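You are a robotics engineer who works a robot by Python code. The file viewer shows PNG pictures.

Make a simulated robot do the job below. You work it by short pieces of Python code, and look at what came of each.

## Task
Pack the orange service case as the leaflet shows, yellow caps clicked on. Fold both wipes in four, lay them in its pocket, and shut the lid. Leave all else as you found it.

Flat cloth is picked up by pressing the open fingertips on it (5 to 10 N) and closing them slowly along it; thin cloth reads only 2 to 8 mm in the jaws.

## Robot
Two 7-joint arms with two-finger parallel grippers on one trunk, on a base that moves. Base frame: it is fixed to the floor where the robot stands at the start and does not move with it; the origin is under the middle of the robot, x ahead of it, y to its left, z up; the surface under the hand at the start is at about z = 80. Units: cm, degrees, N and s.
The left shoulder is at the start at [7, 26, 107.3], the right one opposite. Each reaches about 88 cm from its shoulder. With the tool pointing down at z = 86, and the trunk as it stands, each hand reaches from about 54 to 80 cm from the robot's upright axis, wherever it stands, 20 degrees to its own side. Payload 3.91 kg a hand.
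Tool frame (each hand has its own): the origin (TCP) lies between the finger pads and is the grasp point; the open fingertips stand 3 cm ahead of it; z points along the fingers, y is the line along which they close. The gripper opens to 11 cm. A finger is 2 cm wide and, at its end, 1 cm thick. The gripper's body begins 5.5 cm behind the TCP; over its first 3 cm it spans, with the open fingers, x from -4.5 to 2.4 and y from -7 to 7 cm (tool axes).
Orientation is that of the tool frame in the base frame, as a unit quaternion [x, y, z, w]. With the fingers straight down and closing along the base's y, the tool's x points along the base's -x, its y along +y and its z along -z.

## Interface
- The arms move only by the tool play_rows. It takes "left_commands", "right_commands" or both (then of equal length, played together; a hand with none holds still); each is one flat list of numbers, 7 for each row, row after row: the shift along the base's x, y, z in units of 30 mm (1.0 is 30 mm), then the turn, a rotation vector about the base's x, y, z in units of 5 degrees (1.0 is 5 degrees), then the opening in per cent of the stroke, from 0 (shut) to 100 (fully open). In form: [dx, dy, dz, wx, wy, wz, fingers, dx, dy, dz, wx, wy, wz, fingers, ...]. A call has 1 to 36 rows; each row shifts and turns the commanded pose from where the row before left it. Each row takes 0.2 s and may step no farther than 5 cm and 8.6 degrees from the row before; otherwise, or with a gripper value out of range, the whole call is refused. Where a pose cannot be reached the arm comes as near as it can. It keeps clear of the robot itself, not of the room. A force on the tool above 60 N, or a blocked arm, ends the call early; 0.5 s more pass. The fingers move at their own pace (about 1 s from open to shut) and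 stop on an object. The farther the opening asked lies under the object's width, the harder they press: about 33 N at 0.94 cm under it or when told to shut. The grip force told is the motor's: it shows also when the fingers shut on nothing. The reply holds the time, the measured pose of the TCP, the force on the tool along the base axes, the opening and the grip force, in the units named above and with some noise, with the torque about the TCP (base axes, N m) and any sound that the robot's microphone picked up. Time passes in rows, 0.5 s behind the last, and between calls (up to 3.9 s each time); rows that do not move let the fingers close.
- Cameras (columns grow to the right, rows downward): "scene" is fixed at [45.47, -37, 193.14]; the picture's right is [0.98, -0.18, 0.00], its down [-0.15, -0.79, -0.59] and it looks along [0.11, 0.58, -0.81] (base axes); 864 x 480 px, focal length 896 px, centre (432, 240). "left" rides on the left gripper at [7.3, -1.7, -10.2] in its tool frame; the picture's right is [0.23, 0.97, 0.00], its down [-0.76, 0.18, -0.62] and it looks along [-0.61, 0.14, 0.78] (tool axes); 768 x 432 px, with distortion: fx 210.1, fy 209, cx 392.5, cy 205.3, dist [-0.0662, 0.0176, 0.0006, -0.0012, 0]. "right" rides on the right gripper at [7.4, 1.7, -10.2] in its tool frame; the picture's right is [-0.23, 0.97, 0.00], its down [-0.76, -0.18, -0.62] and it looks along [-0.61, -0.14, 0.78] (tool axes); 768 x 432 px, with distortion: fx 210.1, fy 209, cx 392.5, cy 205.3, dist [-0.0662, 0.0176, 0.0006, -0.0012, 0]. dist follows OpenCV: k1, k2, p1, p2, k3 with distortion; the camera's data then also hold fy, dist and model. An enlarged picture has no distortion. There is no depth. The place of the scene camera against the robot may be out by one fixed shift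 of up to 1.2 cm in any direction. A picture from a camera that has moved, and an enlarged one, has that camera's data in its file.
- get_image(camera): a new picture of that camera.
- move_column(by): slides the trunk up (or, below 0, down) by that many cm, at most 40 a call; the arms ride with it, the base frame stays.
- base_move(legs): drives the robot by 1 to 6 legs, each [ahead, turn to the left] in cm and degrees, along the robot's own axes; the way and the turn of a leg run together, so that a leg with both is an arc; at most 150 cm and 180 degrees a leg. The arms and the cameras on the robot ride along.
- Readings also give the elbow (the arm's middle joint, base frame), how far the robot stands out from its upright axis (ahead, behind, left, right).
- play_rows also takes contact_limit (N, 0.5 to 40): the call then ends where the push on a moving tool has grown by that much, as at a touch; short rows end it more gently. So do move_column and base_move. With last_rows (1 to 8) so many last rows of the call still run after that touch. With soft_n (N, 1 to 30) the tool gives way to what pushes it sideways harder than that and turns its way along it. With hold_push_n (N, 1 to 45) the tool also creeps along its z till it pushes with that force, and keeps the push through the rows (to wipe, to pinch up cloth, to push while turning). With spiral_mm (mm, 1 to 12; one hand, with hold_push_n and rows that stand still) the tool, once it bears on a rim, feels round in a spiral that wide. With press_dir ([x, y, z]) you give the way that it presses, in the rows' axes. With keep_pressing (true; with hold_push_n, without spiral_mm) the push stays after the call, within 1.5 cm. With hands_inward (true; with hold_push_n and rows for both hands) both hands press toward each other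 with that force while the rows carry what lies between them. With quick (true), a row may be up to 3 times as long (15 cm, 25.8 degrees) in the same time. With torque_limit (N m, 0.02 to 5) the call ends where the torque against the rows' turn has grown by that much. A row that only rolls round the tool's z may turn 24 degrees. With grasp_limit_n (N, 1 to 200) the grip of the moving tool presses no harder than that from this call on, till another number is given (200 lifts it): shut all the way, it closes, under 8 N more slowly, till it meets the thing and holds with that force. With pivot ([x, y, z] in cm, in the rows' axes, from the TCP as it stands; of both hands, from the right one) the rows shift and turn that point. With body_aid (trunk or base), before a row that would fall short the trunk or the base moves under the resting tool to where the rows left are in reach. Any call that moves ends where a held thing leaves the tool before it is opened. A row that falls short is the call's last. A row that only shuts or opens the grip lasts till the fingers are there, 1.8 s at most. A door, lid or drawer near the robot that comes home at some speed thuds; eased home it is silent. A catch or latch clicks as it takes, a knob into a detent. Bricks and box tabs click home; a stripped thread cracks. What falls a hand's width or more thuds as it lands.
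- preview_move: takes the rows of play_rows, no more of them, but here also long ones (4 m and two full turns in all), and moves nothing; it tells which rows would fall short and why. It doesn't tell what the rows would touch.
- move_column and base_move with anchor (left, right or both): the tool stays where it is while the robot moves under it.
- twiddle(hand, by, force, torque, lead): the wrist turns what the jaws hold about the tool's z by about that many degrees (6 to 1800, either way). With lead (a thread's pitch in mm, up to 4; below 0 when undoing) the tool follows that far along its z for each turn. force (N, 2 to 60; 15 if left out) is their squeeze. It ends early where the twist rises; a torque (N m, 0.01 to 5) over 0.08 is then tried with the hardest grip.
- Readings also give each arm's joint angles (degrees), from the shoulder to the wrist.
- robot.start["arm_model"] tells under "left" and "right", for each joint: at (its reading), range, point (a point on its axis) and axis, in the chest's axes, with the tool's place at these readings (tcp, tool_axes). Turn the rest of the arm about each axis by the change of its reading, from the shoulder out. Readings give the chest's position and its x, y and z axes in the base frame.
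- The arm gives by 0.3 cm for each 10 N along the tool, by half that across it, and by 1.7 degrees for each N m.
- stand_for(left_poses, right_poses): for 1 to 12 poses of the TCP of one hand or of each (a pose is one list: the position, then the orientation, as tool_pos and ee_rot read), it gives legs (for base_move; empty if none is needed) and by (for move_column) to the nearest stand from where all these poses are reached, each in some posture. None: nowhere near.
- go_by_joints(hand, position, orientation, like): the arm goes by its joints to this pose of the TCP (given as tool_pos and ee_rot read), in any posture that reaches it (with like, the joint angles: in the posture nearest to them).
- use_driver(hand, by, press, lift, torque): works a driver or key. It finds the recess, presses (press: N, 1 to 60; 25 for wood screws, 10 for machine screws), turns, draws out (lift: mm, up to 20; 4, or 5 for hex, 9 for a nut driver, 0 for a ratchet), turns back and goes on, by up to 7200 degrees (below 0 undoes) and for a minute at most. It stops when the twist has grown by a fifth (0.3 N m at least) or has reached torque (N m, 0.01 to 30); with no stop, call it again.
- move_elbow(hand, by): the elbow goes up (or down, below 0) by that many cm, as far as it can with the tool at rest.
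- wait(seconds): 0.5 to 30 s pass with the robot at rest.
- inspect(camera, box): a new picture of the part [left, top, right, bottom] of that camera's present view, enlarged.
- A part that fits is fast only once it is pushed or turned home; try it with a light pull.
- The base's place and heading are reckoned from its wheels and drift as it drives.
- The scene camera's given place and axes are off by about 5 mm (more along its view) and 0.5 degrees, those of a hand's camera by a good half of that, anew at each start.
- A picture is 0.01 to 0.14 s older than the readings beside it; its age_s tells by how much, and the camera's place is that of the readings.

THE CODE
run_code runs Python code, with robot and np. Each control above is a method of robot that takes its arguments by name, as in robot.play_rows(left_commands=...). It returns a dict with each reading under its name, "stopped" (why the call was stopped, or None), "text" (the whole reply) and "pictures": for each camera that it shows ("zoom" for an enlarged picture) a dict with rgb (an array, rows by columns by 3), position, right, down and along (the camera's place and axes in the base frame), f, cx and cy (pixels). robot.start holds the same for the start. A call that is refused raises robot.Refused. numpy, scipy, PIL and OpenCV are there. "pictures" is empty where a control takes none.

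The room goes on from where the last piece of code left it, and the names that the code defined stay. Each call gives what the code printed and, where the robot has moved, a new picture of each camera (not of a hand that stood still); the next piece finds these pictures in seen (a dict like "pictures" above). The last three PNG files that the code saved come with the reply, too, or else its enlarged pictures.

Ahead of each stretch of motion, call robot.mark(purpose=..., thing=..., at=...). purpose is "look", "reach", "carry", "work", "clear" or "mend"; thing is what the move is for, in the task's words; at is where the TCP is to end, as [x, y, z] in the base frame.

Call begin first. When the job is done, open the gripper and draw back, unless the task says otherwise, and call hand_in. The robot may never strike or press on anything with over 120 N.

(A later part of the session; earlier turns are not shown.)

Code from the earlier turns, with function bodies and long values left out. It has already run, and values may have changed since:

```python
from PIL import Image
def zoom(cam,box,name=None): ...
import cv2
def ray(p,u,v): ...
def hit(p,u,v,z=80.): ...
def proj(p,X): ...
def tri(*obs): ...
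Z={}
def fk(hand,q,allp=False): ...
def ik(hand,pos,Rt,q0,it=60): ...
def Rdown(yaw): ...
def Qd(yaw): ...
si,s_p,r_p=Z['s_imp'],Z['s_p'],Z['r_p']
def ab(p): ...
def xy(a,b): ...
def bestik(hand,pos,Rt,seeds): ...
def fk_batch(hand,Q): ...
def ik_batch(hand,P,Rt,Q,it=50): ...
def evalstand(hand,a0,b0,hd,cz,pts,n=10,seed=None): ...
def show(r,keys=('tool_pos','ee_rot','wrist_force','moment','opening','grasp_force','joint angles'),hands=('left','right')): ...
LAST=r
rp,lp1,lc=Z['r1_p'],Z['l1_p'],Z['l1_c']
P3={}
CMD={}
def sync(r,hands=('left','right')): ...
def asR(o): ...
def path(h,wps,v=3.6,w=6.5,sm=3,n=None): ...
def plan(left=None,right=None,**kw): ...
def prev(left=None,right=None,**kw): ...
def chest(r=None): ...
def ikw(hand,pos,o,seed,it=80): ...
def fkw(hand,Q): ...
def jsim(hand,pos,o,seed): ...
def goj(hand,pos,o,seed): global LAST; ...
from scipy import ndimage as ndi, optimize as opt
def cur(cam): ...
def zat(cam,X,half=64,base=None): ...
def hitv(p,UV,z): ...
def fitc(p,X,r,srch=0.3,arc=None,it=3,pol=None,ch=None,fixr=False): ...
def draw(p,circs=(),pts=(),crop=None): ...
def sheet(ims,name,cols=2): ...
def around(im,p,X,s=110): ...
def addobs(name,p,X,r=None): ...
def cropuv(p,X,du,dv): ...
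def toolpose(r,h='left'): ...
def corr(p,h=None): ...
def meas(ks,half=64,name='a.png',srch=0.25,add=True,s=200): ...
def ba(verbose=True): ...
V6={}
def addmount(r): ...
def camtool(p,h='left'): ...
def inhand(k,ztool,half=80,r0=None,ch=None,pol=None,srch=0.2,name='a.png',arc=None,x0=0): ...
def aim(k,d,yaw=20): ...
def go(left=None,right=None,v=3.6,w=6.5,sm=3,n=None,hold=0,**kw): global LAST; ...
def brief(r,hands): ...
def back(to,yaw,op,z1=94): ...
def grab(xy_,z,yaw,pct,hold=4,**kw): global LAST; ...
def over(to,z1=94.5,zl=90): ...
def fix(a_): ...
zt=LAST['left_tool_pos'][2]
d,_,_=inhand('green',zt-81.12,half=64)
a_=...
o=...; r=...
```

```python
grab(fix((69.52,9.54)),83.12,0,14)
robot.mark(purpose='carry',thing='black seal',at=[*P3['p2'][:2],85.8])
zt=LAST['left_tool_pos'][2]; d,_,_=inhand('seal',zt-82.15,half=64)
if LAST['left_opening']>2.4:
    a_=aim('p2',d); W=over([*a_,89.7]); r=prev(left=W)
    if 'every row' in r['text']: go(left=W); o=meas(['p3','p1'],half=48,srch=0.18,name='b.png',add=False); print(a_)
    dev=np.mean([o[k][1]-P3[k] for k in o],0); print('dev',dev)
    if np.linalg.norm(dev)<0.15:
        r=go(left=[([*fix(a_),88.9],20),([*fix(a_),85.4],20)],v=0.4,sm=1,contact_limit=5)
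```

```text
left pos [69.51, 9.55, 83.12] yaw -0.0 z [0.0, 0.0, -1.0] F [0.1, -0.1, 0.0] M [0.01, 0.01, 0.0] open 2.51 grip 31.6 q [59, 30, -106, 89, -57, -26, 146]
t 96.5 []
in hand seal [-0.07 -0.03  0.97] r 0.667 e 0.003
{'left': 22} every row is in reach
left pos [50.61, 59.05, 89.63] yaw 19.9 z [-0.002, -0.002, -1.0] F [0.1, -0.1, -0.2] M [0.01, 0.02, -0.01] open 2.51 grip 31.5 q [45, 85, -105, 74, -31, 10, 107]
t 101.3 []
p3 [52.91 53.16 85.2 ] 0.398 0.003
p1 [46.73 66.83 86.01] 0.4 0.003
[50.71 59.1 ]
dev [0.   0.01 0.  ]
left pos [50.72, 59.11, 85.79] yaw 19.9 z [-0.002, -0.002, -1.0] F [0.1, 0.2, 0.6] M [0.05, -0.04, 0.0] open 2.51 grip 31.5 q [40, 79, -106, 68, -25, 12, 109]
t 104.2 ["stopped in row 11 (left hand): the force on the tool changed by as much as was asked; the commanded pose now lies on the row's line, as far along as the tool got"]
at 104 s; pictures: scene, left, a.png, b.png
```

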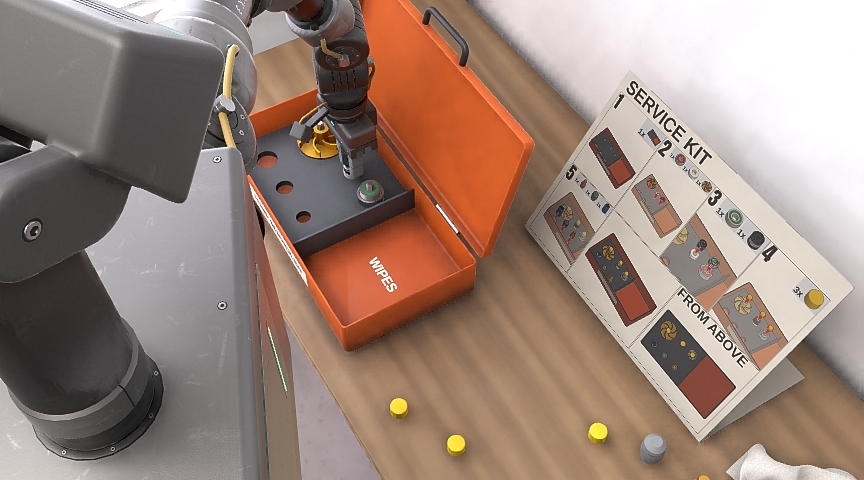

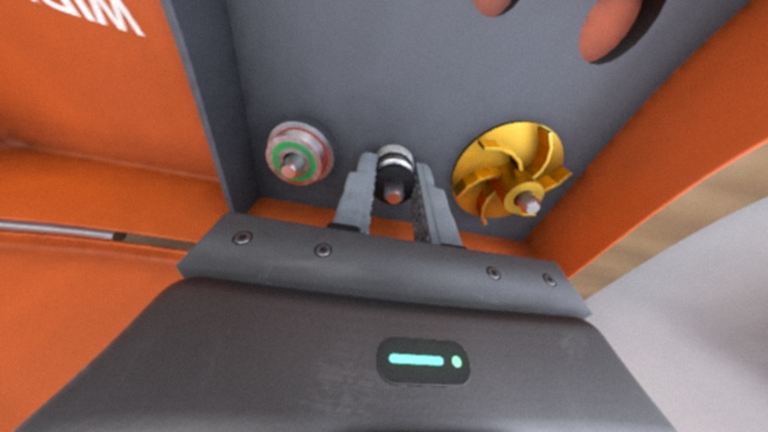

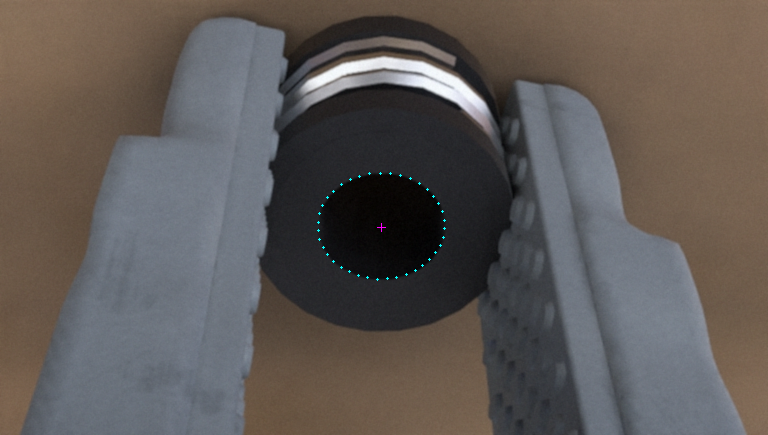

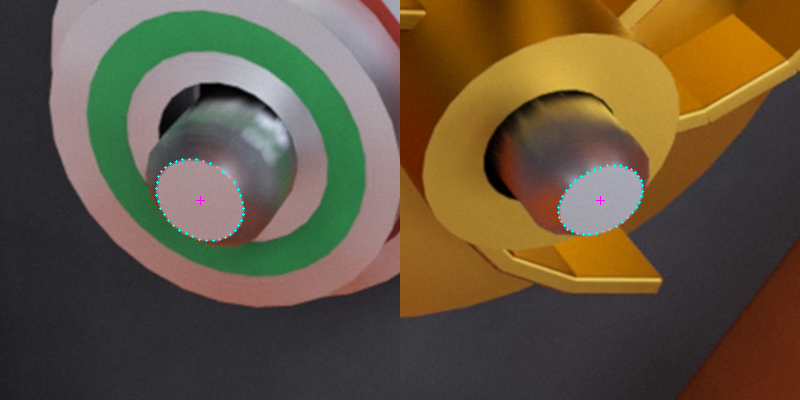

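```python
def silfit(p,mask_fn,X0,r0,h0,zb=80.0,fixh=False,fixr=False,bev=0.08):
    # fit a standing cylinder to the outline of a colour mask
    m=mask_fn(ndi.gaussian_filter(p['rgb'].astype(float),(1,1,0)))
    lab,n=ndi.label(m); u,v=proj(p,[X0[0],X0[1],zb+h0/2]); 
    idx=ndi.distance_transform_edt(lab==0,return_distances=False,return_indices=True); l=lab[tuple(idx[:,int(np.clip(v,0,m.shape[0]-1)),int(np.clip(u,0,m.shape[1]-1))])]
    m=ndi.binary_fill_holes(lab==l); c=max(cv2.findContours(m.astype('uint8'),cv2.RETR_EXTERNAL,cv2.CHAIN_APPROX_NONE)[0],key=len)[:,0].astype(float)
    A=np.radians(np.arange(0,360,6)); N=np.c_[np.cos(A),np.sin(A)]; sup=(c@N.T).max(0)+0.5
    th=np.linspace(0,2*np.pi,72,endpoint=False); cir=np.c_[np.cos(th),np.sin(th),0*th]
    def f(x):
        r=r0 if fixr else x[2]; h=h0 if fixh else x[3]
        P=np.vstack([cir*r+[x[0],x[1],zb],cir*r+[x[0],x[1],zb+h-bev],cir*(r-bev)+[x[0],x[1],zb+h]]); return (proj(p,P)@N.T).max(0)-sup
    o=opt.least_squares(f,[X0[0],X0[1],r0,h0],loss='soft_l1'); return o.x,float(np.abs(o.fun).mean())
yel=lambda im:(im[...,2]<0.42*im[...,1])&(im[...,1]>0.62*im[...,0])&(im[...,1]>50)
pc=corr(Z['g_cap']); x,e=silfit(pc,yel,(76.6,7.8),1.15,1.6); print('capc',x,e)
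draw(pc,[([x[0],x[1],80],x[2]),([x[0],x[1],80+x[3]],x[2])]).save('a.png')
P3['capc']=np.array([x[0],x[1],80+x[3]]); CAPH=x[3]; CAPR=x[2]
x,e=silfit(corr(lp1),yel,(57.4,9.8),CAPR,CAPH,fixh=True,fixr=True); print('capa',x,e); P3['capa']=np.array([x[0],x[1],80+CAPH])
print('scene offset',P3['capc']-hit(s_p,402,293,80+CAPH))
print('capb',hit(seen['scene'],399,405,80+CAPH),'capa',hit(seen['scene'],456.5,442,80+CAPH),'capc',hit(seen['scene'],598.5,430.5,80+CAPH))
```

```text
capc [76.66  7.88  1.17  1.58] 0.3801878909003402
capa [57.71  9.79  1.17  1.58] 0.5103369394711822
scene offset [ 0.04 -0.39  0.  ]
capb [51.02 16.93 81.58] capa [57.63 10.24 81.58] capc [76.61  8.35 81.58]
at 104 s; pictures: a.png
```

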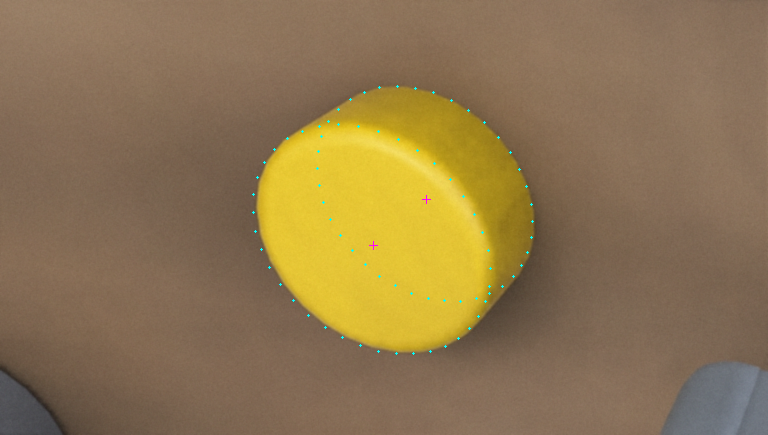

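```python
P3['capb']=np.array([51.1,16.45,81.58])
def capmeas(k,name='a.png'):
    pc=corr(zat('left',P3[k]-[0,0,0.8],56)); x,e=silfit(pc,yel,P3[k],CAPR,CAPH,fixh=True); print(k,x,e)
    draw(pc,[([x[0],x[1],80],x[2]),([x[0],x[1],80+CAPH],x[2])]).save(name); P3[k][:2]=x[:2]
p=CMD['left'][0]
W=[([p[0],p[1],91],None,None,2.8),([*xy(63,28),93],20,38),([*xy(58,8),93],-5),([*P3['capb'][:2],90],-15),([*P3['capb'][:2],85.5],-15,None,2.5)]
r=prev(left=W)
if 'every row' in r['text']:
    robot.mark(purpose='clear',thing='black seal',at=[p[0],p[1],91])
    go(left=[(None,None,32)],sm=1,n=1,hold=1)
    robot.mark(purpose='reach',thing='yellow cap',at=[*P3['capb'][:2],83.15])
    go(left=W); capmeas('capb')
```

```text
{'left': 18} every row is in reach
left pos [50.7, 59.02, 85.76] yaw 19.9 z [-0.002, -0.0, -1.0] F [-0.1, -0.2, 0.1] M [0.03, -0.01, -0.01] open 3.5 grip 0.2 q [40, 79, -105, 68, -25, 12, 109]
t 105.2 []
left pos [51.03, 16.37, 85.48] yaw -14.9 z [0.0, 0.0, -1.0] F [0.0, 0.0, 0.2] M [0.0, 0.0, 0.0] open 4.22 grip 0.0 q [44, 50, -104, 120, -56, -49, 135]
t 109.2 []
capb [51.05 16.56  1.18  1.58] 0.3761176492312491
at 109 s; pictures: scene, left, a.png
```

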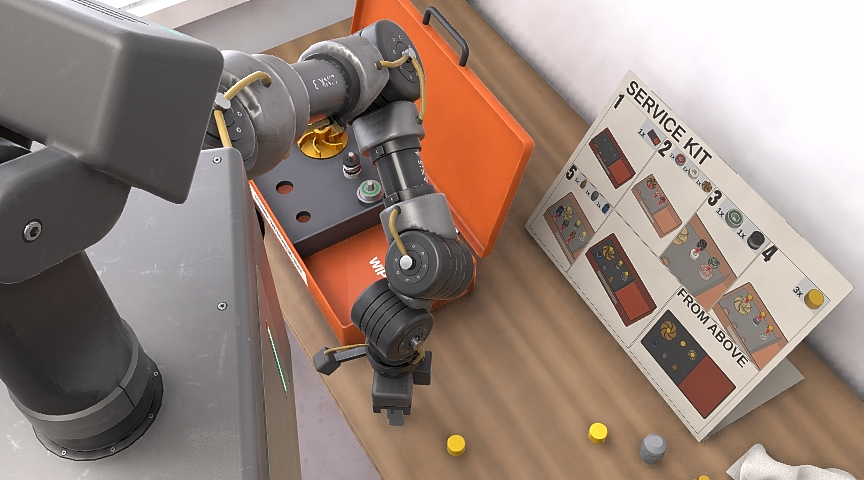

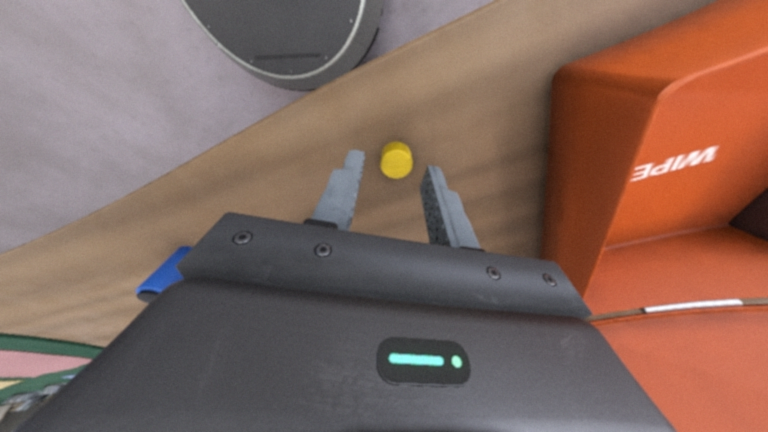

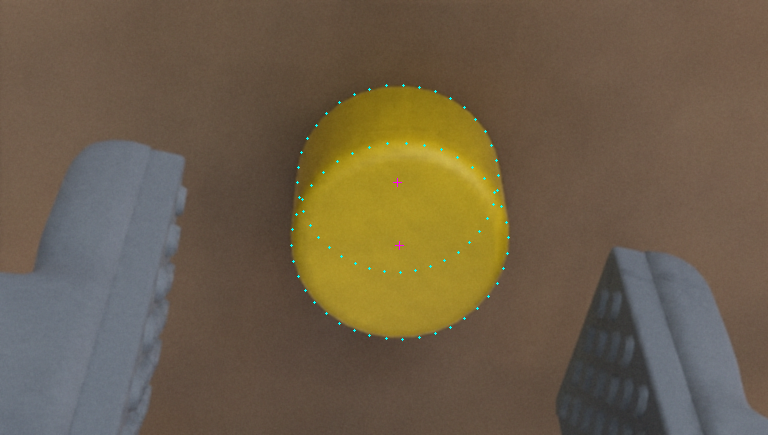

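```python
def caphand(zb,name='a.png'):
    b=cur('left')['pictures']['left']; t,T=camtool(b); X0=t+T@np.array([0,0,zb])
    p0=zat('left',X0+[0,0,0.8],56); t,T=camtool(p0); pc=corr(p0)
    x,e=silfit(pc,yel,X0,CAPR,CAPH,zb=X0[2],fixh=True,fixr=True)
    draw(pc,[([x[0],x[1],X0[2]],CAPR),([x[0],x[1],X0[2]+CAPH],CAPR)]).save(name)
    d=T.T@(np.array([x[0],x[1],X0[2]])-t); print('cap in hand',d,round(e,2)); return d
grab(fix(P3['capb'][:2]),83.15,-15,9)
robot.mark(purpose='carry',thing='yellow cap',at=[*P3['p1'][:2],88.2])
ZB=LAST['left_tool_pos'][2]-80; d=caphand(ZB)
if LAST['left_opening']>1.9:
    a_=aim('p1',d); p=CMD['left'][0]
    W=[([p[0]+0.5,p[1],92],None,None,2.8),([*xy(59,12),94],0),([*xy(64,35),93.5],20),([*a_,92.5],20),([*a_,89.7],20,None,1.5)]; r=prev(left=W)
    if 'every row' in r['text']: go(left=W); o=meas(['p3','p2'],half=48,srch=0.18,name='b.png',add=False); print(a_, np.mean([o[k][1]-P3[k] for k in o],0))
```

```text
left pos [51.06, 16.5, 83.18] yaw -14.9 z [0.0, 0.0, -1.0] F [0.2, -0.4, 0.1] M [0.06, 0.02, -0.01] open 2.24 grip 33.1 q [41, 49, -103, 115, -50, -48, 128]
t 111.7 []
cap in hand [ 0.01 -0.03  3.18] 1.75
{'left': 22} every row is in reach
left pos [46.68, 66.76, 89.72] yaw 19.8 z [0.006, 0.001, -1.0] F [0.0, -0.1, 0.5] M [0.02, -0.01, 0.0] open 2.24 grip 33.2 q [33, 83, -101, 56, -24, 25, 102]
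t 116.5 []
p3 [52.94 53.16 85.2 ] 0.4 0.005
p2 [50.82 59.09 85.93] 0.401 0.003
[46.73 66.85] [ 0.03 -0.    0.  ]
at 117 s; pictures: scene, left, a.png, b.png
```

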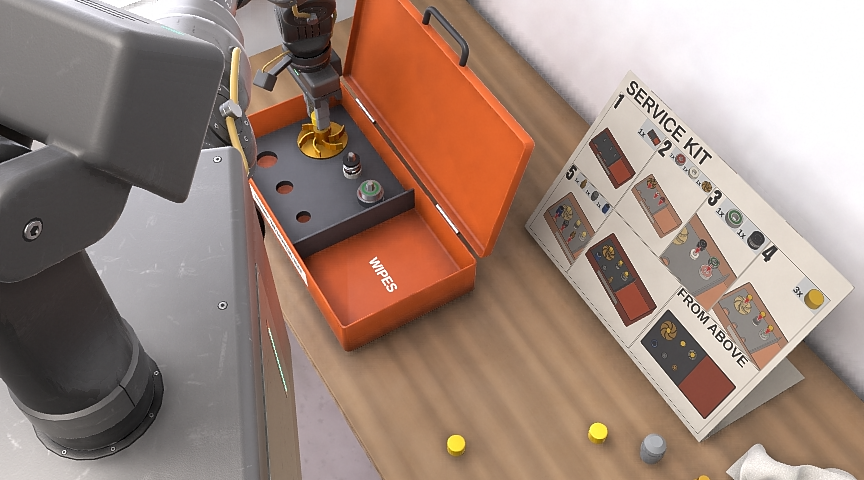

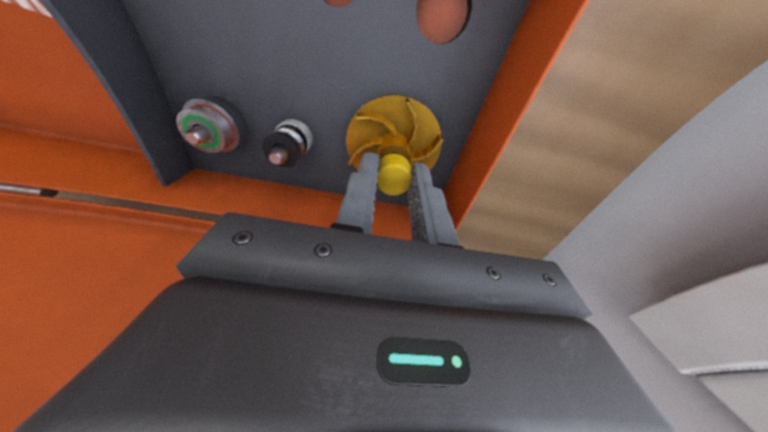

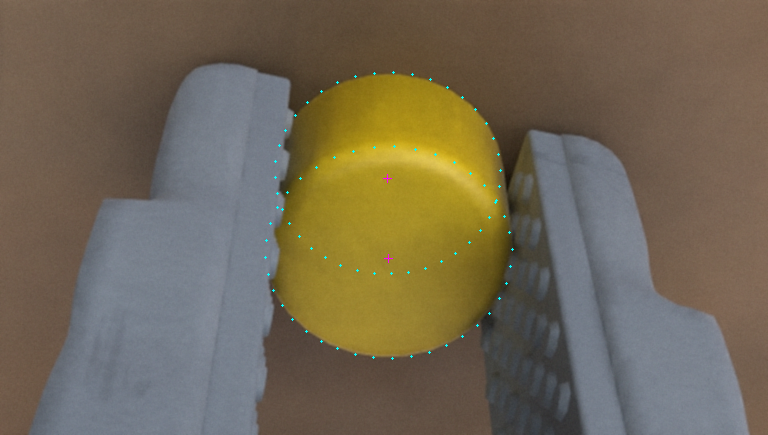

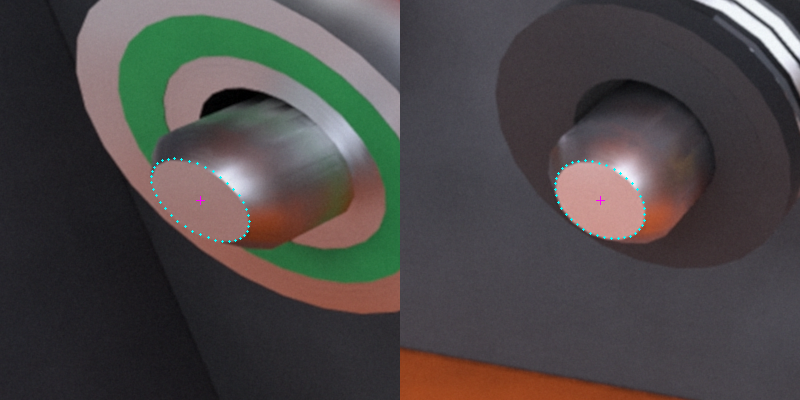

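```python
robot.mark(purpose='work',thing='yellow cap',at=[*a_,88.2])
r=go(left=[([*fix(a_),89.3],20),([*fix(a_),87.9],20)],v=0.2,sm=1,contact_limit=5)
```

```text
left pos [46.71, 66.89, 88.25] yaw 19.8 z [0.006, 0.003, -1.0] F [1.0, 2.3, 1.3] M [0.09, 0.0, 0.0] open 2.24 grip 32.7 q [31, 80, -101, 53, -22, 26, 103]
t 119.2 ["stopped in row 10 (left hand): the force on the tool changed by as much as was asked; the commanded pose now lies on the row's line, as far along as the tool got"]
at 119 s; pictures: scene, left
```

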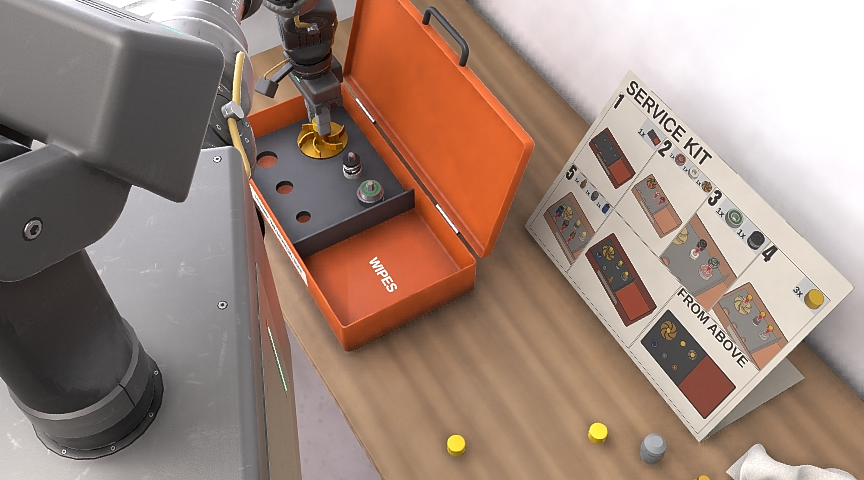

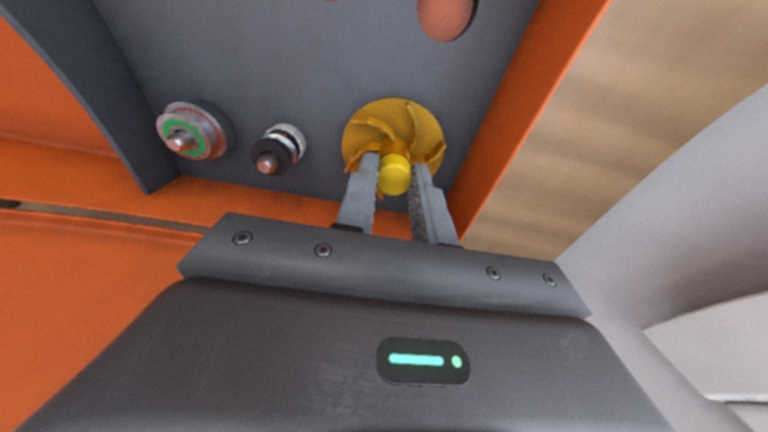

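```python
p=CMD['left'][0].copy()
r=go(left=[(p+[0.02,0.04,-1.1],20)],v=0.14,sm=1,contact_limit=24); print(r['text'][-400:])
```

```text
left pos [46.73, 66.94, 88.12] yaw 20.0 z [0.007, 0.007, -1.0] F [2.7, 1.0, 20.5] M [0.04, 0.0, -0.04] open 2.24 grip 32.9 q [30, 79, -100, 50, -22, 28, 103]
t 121.1 ['heard: snap']
.3, -116.7, 102.0, -67.0, -0.6, 145.3]
right_elbow: [61.4, -63.9, 141.9]
left joints allow a turn about the tool's z of: [290.0, -140.0]
trunk travel left (down, up): [-91.4, 2.6]
robot x, y, heading: [26.65, -12.58, -1.4]
stands out: [56.0, 28.0, 86.0, 59.0]
chest position: [26.68, -12.88, 140.39]
chest axes: [[0.9997, -0.0259, 0.0002], [0.0259, 0.9997, 0.003], [-0.0003, -0.003, 1.0]]
heard: snap
at 121 s; pictures: scene, right
```

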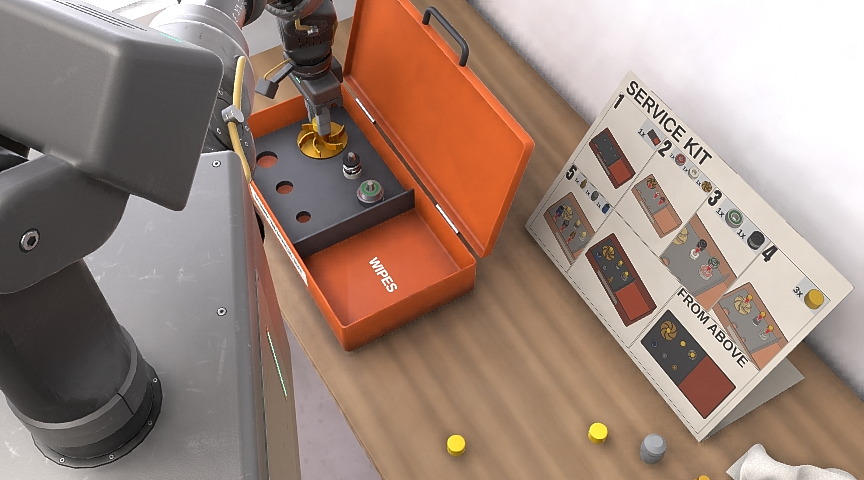

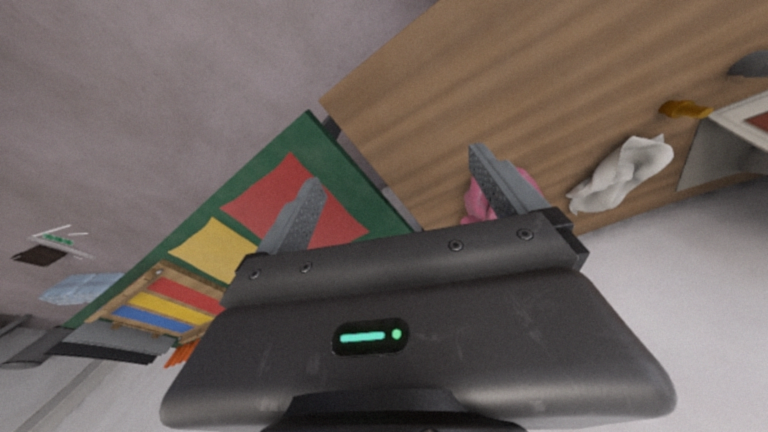

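```python
r=go(left=[([*CMD['left'][0][:2],88.33],20)],v=0.45,sm=1,hold=2)
```

```text
left pos [46.73, 66.96, 88.12] yaw 19.9 z [0.006, 0.003, -1.0] F [1.9, 1.9, -2.2] M [0.15, -0.08, 0.0] open 2.24 grip 33.3 q [30, 80, -100, 52, -22, 27, 103]
t 122.2 []
at 122 s; pictures: scene, right
```

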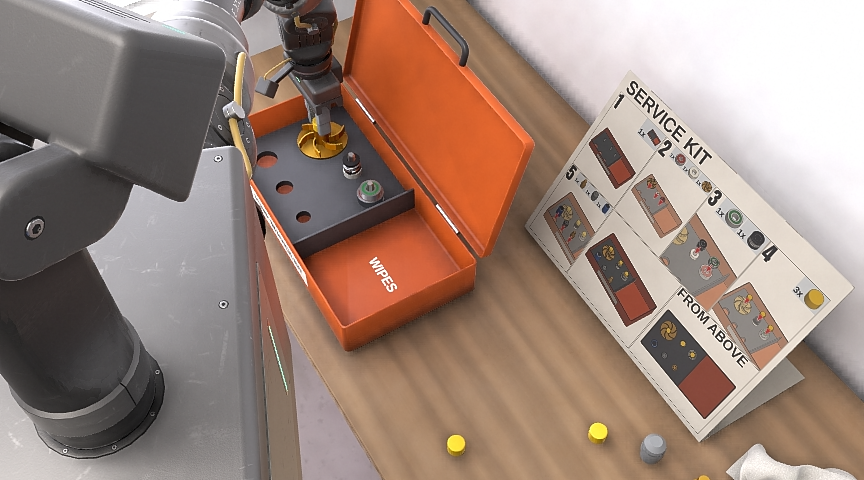

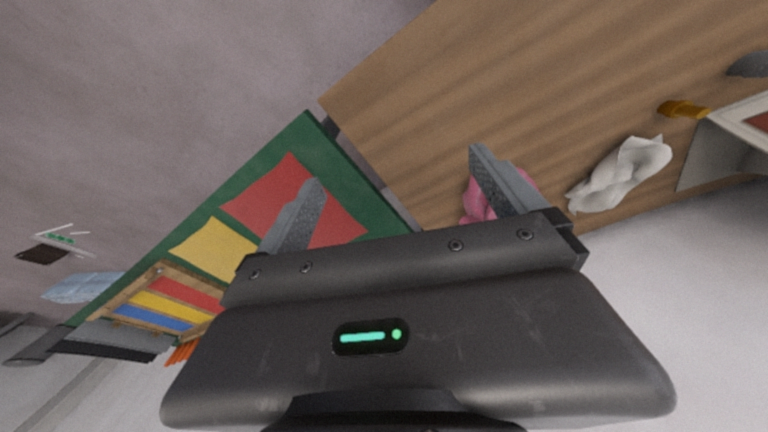

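```python
def release(pct,thing):
    p=CMD['left'][0]; robot.mark(purpose='clear',thing=thing,at=[float(p[0]),float(p[1]),92])
    go(left=[(None,None,pct)],sm=1,n=1,hold=1)
def getcap(k,pin,yaw,others):
    global ZB,a_
    p=CMD['left'][0]; X=P3[k]
    W=[([p[0],p[1],91.5],None,None,2.8),([*xy(63,ab(p)[1]-10),93.5],20,38),([*xy(61,8),93.5],0),([*X[:2],90],yaw),([*X[:2],85.5],yaw,None,2.5)]
    assert 'every row' in prev(left=W)['text']
    robot.mark(purpose='reach',thing='yellow cap',at=[float(X[0]),float(X[1]),83.15])
    go(left=W); X0=X.copy(); capmeas(k,'c.png'); assert np.linalg.norm(P3[k]-X0)<0.5
    grab(fix(P3[k][:2]),83.15,yaw,9); assert LAST['left_opening']>1.9
    robot.mark(purpose='carry',thing='yellow cap',at=[float(P3[pin][0]),float(P3[pin][1]),float(P3[pin][2]+2.1)])
    ZB=LAST['left_tool_pos'][2]-80; d=caphand(ZB)
    a_=aim(pin,d); p=CMD['left'][0]
    W=[([p[0],p[1],91],None,None,2.8),([*xy(min(ab(p)[0],63),2),94],-5),([*xy(63,20),93.5],20),([*a_,92.5],20),([*a_,P3[pin][2]+ZB+0.5],20,None,1.5)]
    assert 'every row' in prev(left=W)['text']
    go(left=W)
    if others: o=meas(others,half=48,srch=0.18,name='b.png',add=False); print(a_, np.mean([o[k][1]-P3[k] for k in o],0))
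release(30,'yellow cap')
getcap('capa','p2',-15,['p3'])
```

```text
left pos [46.71, 66.85, 88.22] yaw 19.8 z [-0.003, 0.004, -1.0] F [0.1, -0.2, 0.0] M [0.03, 0.01, 0.0] open 3.27 grip 0.1 q [31, 80, -100, 52, -23, 26, 102]
t 123.2 []
{'left': 22} every row is in reach
left pos [57.59, 9.7, 85.45] yaw -14.8 z [-0.002, 0.002, -1.0] F [0.2, -0.3, 0.3] M [0.03, 0.02, 0.0] open 4.06 grip 0.0 q [50, 36, -101, 111, -66, -42, 146]
t 128.1 []
capa [57.61  9.85  1.17  1.58] 0.41045374710060545
left pos [57.61, 9.78, 83.07] yaw -14.7 z [-0.002, 0.002, -1.0] F [0.1, -0.3, 0.2] M [0.04, 0.01, -0.01] open 2.28 grip 32.6 q [47, 36, -101, 107, -62, -43, 140]
t 130.6 []
cap in hand [ 0.   -0.04  3.07] 1.97
{'left': 21} every row is in reach
left pos [50.69, 59.12, 89.46] yaw 20.1 z [-0.0, 0.002, -1.0] F [0.2, -0.2, 0.0] M [0.03, 0.03, -0.01] open 2.28 grip 33.2 q [40, 85, -99, 74, -31, 10, 107]
t 135.2 []
p3 [52.92 53.15 85.2 ] 0.399 0.003
[50.77 59.13] [ 0.01 -0.01  0.  ]
at 135 s; pictures: scene, left, c.png, a.png, b.png
```

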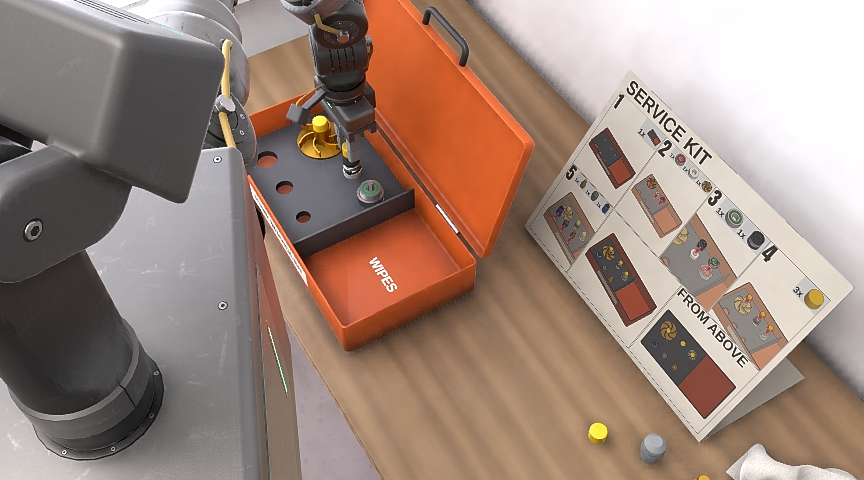

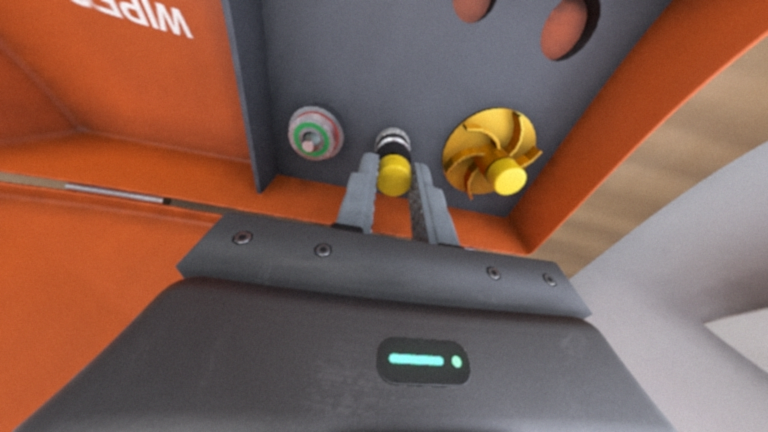

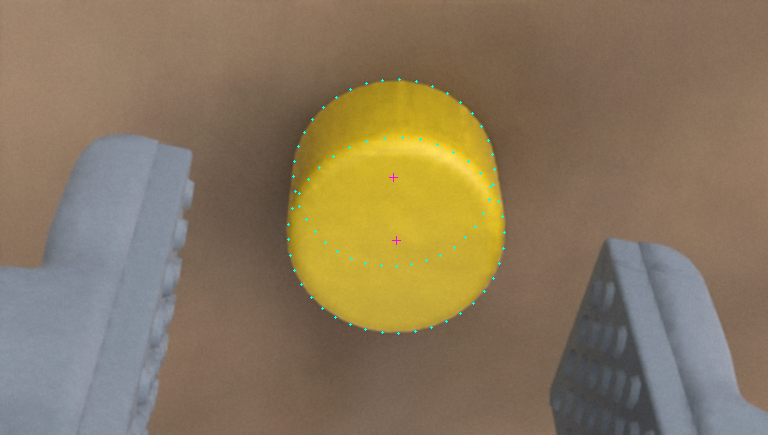

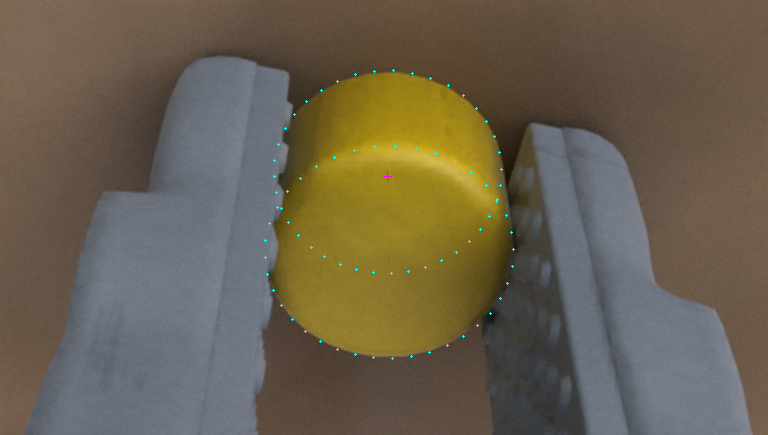

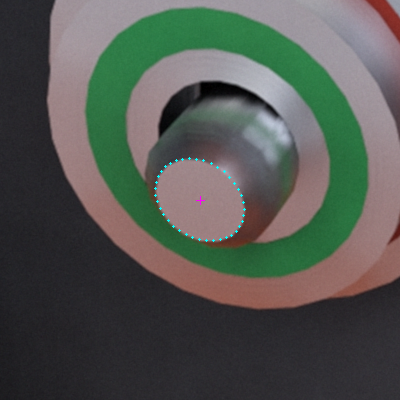

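```python
def presscap(pin):
    zs=P3[pin][2]-1.07+ZB; t=fix(a_)+[0.02,0.02]
    robot.mark(purpose='work',thing='yellow cap',at=[float(t[0]),float(t[1]),float(zs)])
    r=go(left=[([*t,zs+1.15],20),([*t,zs-0.95],20)],v=0.22,sm=1,contact_limit=24); print('seat expected',zs)
    snap='snap' in r['text']
    z=r['left_tool_pos'][2]
    r=go(left=[([*CMD['left'][0][:2],z+0.26],20)],v=0.45,sm=1,hold=2)
    return snap,z,r['left_tool_pos'][2],r['left_wrist_force'][2]
print(presscap('p2'))
```

```text
left pos [50.75, 59.13, 87.91] yaw 20.2 z [0.004, 0.011, -1.0] F [0.6, 1.0, 23.0] M [0.01, -0.02, -0.05] open 2.31 grip 32.8 q [38, 82, -100, 71, -29, 10, 107]
t 137.9 ['heard: snap']
seat expected 87.93102478189859
left pos [50.75, 59.15, 87.89] yaw 20.1 z [0.002, 0.002, -1.0] F [-0.1, 1.5, -4.9] M [0.16, -0.01, -0.02] open 2.28 grip 32.6 q [38, 83, -99, 72, -29, 10, 107]
t 139.0 []
(True, 87.91, 87.89, -4.9)
at 139 s; pictures: scene, left
```

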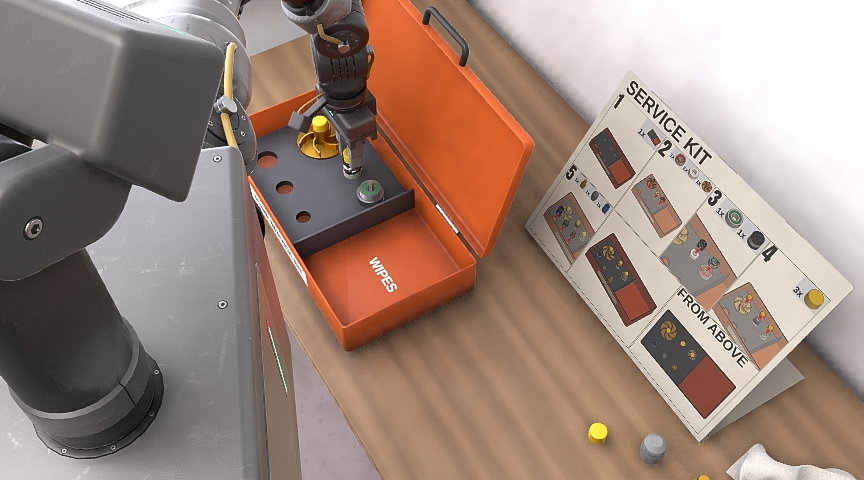

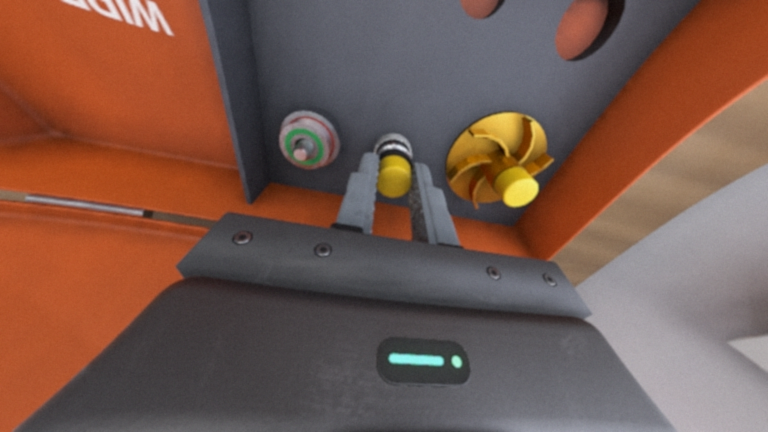

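```python
release(30,'yellow cap')
o=meas(['p3'],half=48,srch=0.18,name='b.png',add=False); print(o['p3'][1]-P3['p3']); assert np.linalg.norm(o['p3'][1]-P3['p3'])<0.12
getcap('capc','p3',-5,[])
```

```text
left pos [50.78, 59.16, 87.96] yaw 20.0 z [0.001, 0.004, -1.0] F [-0.1, 0.1, 0.2] M [-0.01, -0.02, -0.01] open 3.27 grip 0.2 q [38, 83, -99, 72, -29, 10, 107]
t 140.7 []
p3 [52.92 53.18 85.2 ] 0.4 0.003
[0.01 0.02 0.  ]
{'left': 23} every row is in reach
left pos [76.5, 7.82, 85.46] yaw -4.9 z [-0.002, 0.004, -1.0] F [0.3, -0.4, 0.2] M [0.05, 0.03, 0.0] open 4.19 grip 0.0 q [58, 25, -92, 75, -66, -24, 132]
t 145.7 []
capc [76.65  7.88  1.17  1.58] 0.40367153973338504
left pos [76.62, 7.86, 83.1] yaw -4.9 z [-0.002, 0.004, -1.0] F [0.3, -0.2, 0.2] M [0.03, 0.03, -0.01] open 2.28 grip 33.0 q [56, 24, -92, 70, -63, -23, 128]
t 148.4 []
cap in hand [-0.08 -0.04  3.1 ] 1.63
{'left': 23} every row is in reach
left pos [52.73, 53.15, 88.7] yaw 19.9 z [0.0, -0.002, -1.0] F [0.2, -0.2, -0.1] M [0.02, 0.02, 0.0] open 2.28 grip 32.8 q [39, 84, -95, 84, -34, 0, 112]
t 153.5 []
at 154 s; pictures: scene, left, b.png, c.png, a.png
```

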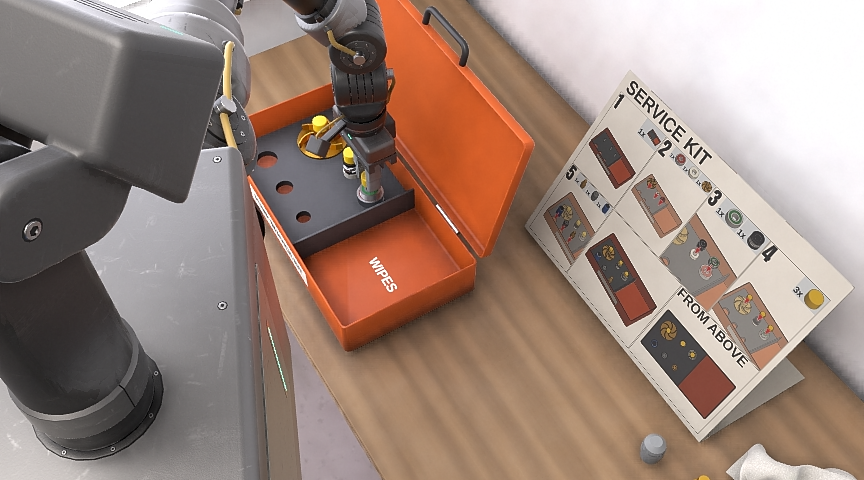

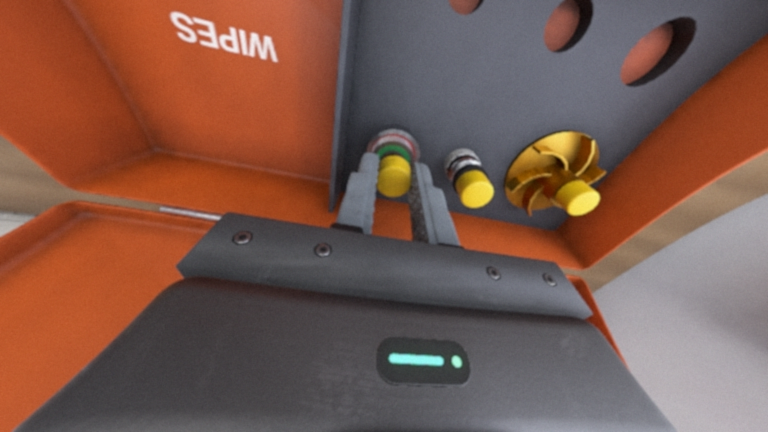

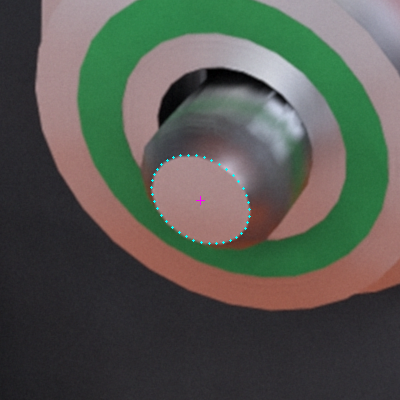

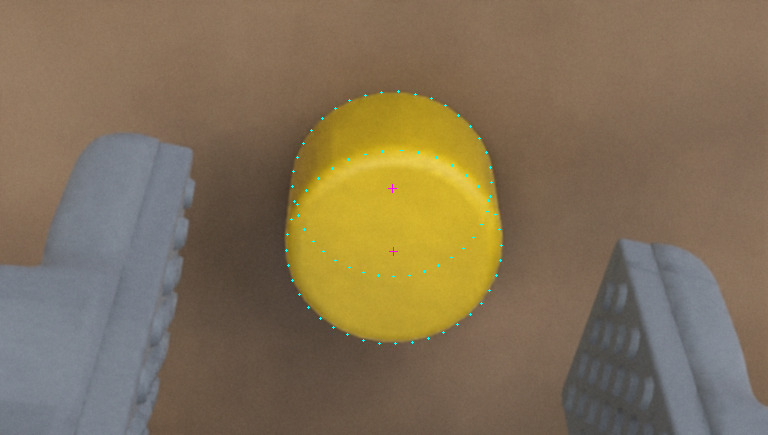

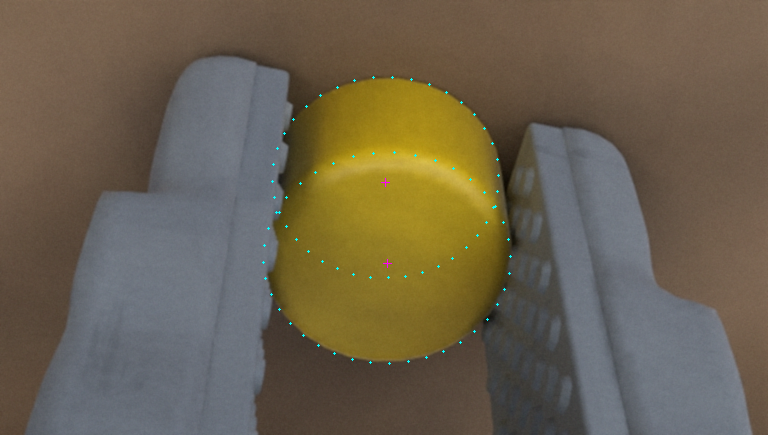

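```python
ims=[]; base=corr(cur('left')['pictures']['left'],'left')
for k in ('h2','h1'):
    p0,X0,r0=V6[k]; addobs(k,p0,hit(p0,*proj(corr(p0),X0),X0[2]))
    P3[k]=X0.copy(); p=zat('left',X0,64,base); pc=corr(p); X,r,e,_=fitc(pc,X0,r0,0.3,it=4); print(k,X,r,e); ims.append(draw(pc,[(X,r)]))
    if e<0.015: addobs(k,p,hit(p,*proj(pc,X),X[2]))
sheet(ims,'b.png')
print(presscap('p3'))
Image.fromarray(Z['g_fit']['rgb']).save('a.png')
```

```text
h2 [39.58 57.83 81.8 ] 1.4081688124761778 0.007907804278994846
h1 [37.24 64.37 81.8 ] 1.8020878623623526 0.006942908199484843
left pos [52.8, 53.19, 87.28] yaw 20.0 z [0.004, 0.003, -1.0] F [-0.1, -0.3, 23.3] M [0.03, 0.01, -0.05] open 2.28 grip 33.5 q [37, 82, -95, 81, -32, 1, 112]
t 156.1 ['heard: snap']
seat expected 87.22931549826428
left pos [52.81, 53.2, 87.23] yaw 19.9 z [0.0, -0.002, -1.0] F [-0.5, -1.7, -7.1] M [0.1, -0.05, -0.03] open 2.28 grip 32.9 q [37, 82, -95, 82, -32, 0, 112]
t 157.2 []
(True, 87.28, 87.23, -7.1)
at 157 s; pictures: scene, left, b.png, a.png
```

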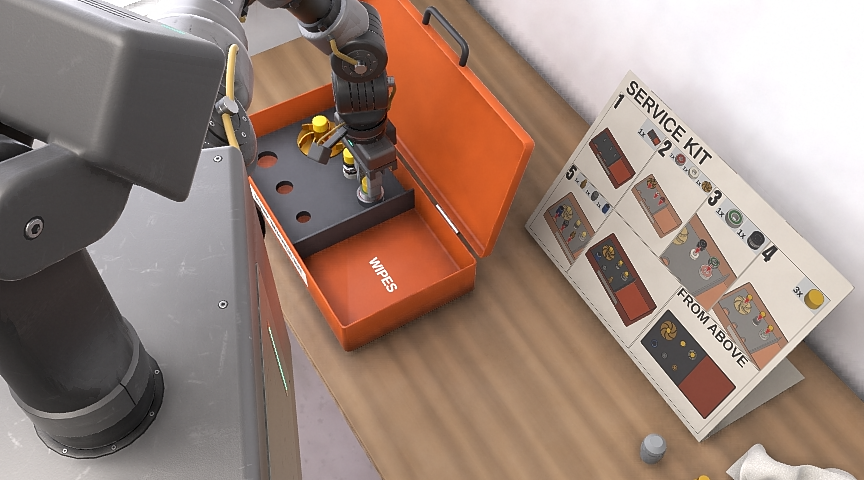

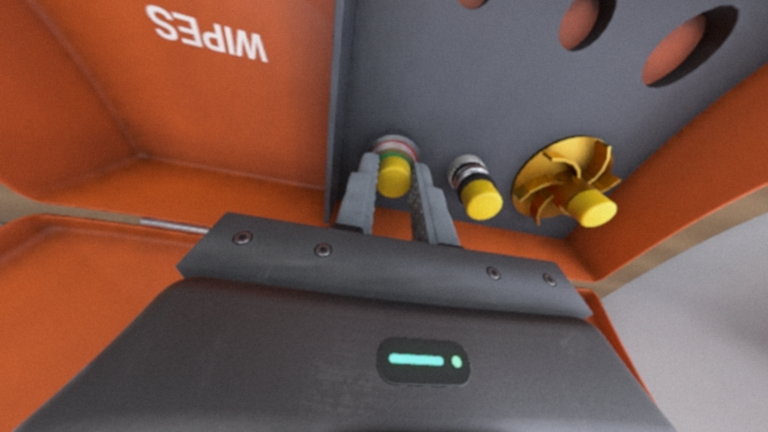

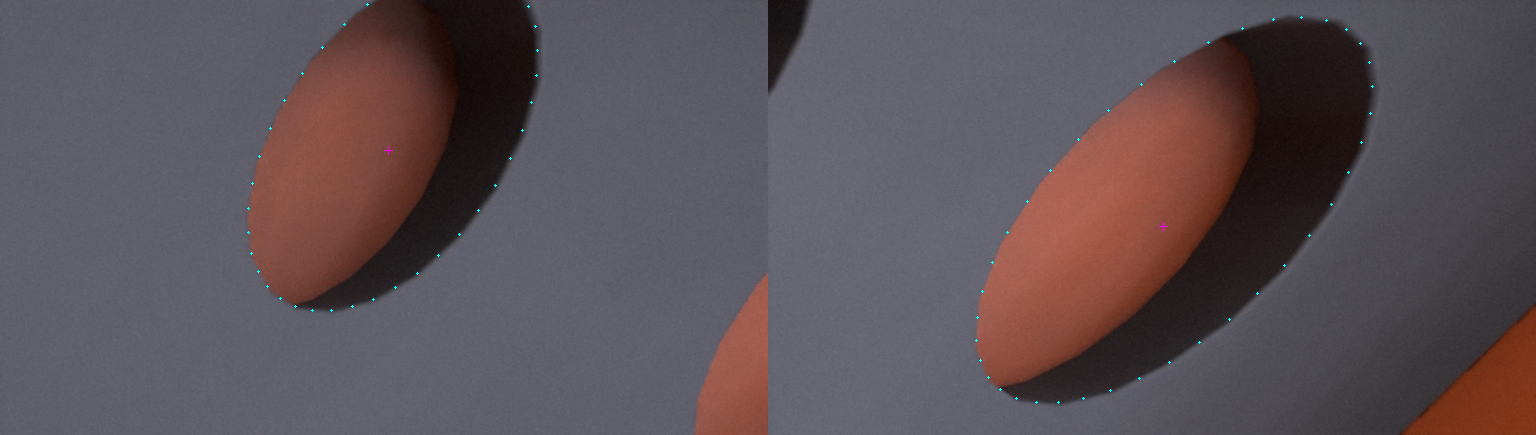

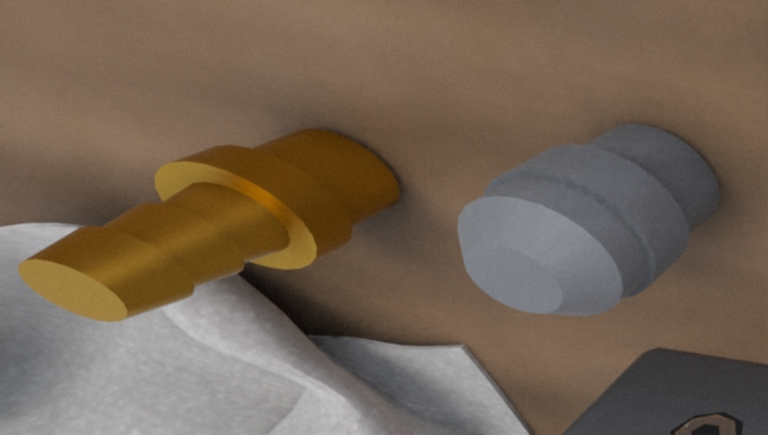

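```python
g=corr(Z['g_fit'])
Xb,e=tri((g,73,290),(corr(rp,'none') if False else rp,276,403),(corr(lp1),286,403)); print('brass top',Xb,e)
Xg,e=tri((g,514,274),(rp,338,337),(corr(lp1),355,370)); print('grey top',Xg,e)
Xb,rb,e,_=fitc(g,hit(g,73,290,Xb[2]),0.6,0.15,it=3); print(Xb,rb,e)
Xg,rg,e,_=fitc(g,hit(g,514,274,Xg[2]),0.8,0.12,it=3); print(Xg,rg,e)
cs=[(Xb,rb),([*Xb[:2],80],1.05),([*Xb[:2],82.4],1.3),([*Xb[:2],81.6],1.3),(Xg,rg),([*Xg[:2],80],1.3),([*Xg[:2],83.6],1.4),([*Xg[:2],81.6],1.55)]
draw(g,cs).save('a.png')
for k in ('h3','h2','h1'):
    p0,X0,r0=V6[k]; print(k,hit(corr(p0),*proj(corr(p0),X0),81.68))
```

```text
brass top [86.72 -2.63 84.82] [0.08055690220897595, 0.10675924261058413, 0.09212666436233272]
grey top [82.61  3.78 84.07] [0.2546236223415114, 0.23602634946507187, 0.2821157344600689]
[86.91 -2.73 84.82] 0.7057679464209566 0.008681553974949352
[83.16  3.6  84.07] 0.8223679301575845 0.0097111935643317
h3 [41.82 51.28 81.68]
h2 [39.46 57.87 81.68]
h1 [37.1  64.44 81.68]
at 157 s; pictures: a.png
```

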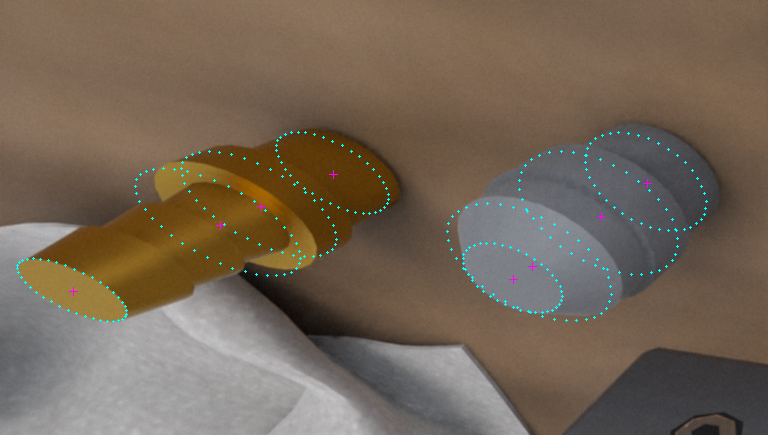

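```python
def footfit(p,uvs,top_uv,r0):
    pts=np.array([hit(p,u,v,80.) for u,v in uvs]); o,d=ray(p,*top_uv)
    def f(x):
        c=o+d*(x[0]-o[2])/d[2]; return np.r_[np.linalg.norm(pts[:,:2]-c[:2],axis=1)-x[1],(x[1]-r0)*0.5]
    s=opt.least_squares(f,[84.5,r0]); c=o+d*(s.x[0]-o[2])/d[2]; return c,s.x[1],s.fun
cb,r1,f_=footfit(g,[(300,130),(325,129),(360,144),(388,168),(400,192)],proj(g,Xb),1.08); print(cb,r1,f_)
cg,r2,f_=footfit(g,[(622,125),(650,126),(685,143),(708,165),(719,192)],proj(g,Xg),1.32); print(cg,r2,f_)
P3['brass']=cb; P3['grey']=cg
for k,c in (('h3',(41.86,51.29)),('h2',(39.5,57.88)),('h1',(37.15,64.44))): P3[k]=np.array([*c,81.68])
cs=[(cb,0.7),([*cb[:2],80],r1),([*cb[:2],82.4],1.3),([*cb[:2],81.6],1.3),(cg,0.8),([*cg[:2],80],r2),([*cg[:2],83.7],1.35),([*cg[:2],81.6],1.5)]
draw(g,cs).save('b.png')
p=CMD['left'][0]; X=cb
W=[([p[0],p[1],91.5],None,None,2.8),([*xy(63,22),93.5],20,30),([*xy(64,6),94],0),([*xy(74,-20),94.5],-5),([*X[:2],93.5],-5),([*X[:2],89],-5,None,2.5)]
r=prev(left=W+[([*X[:2],85.5],-5)])
```

```text
[86.58 -2.47 85.01] 1.0303069448896682 [-0.02  0.   -0.   -0.01  0.01 -0.02]
[82.73  3.83 84.41] 1.283755018213 [-0.02 -0.01 -0.01  0.01  0.02 -0.02]
{'left': 26} every row is in reach
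at 157 s; pictures: scene, b.png
```

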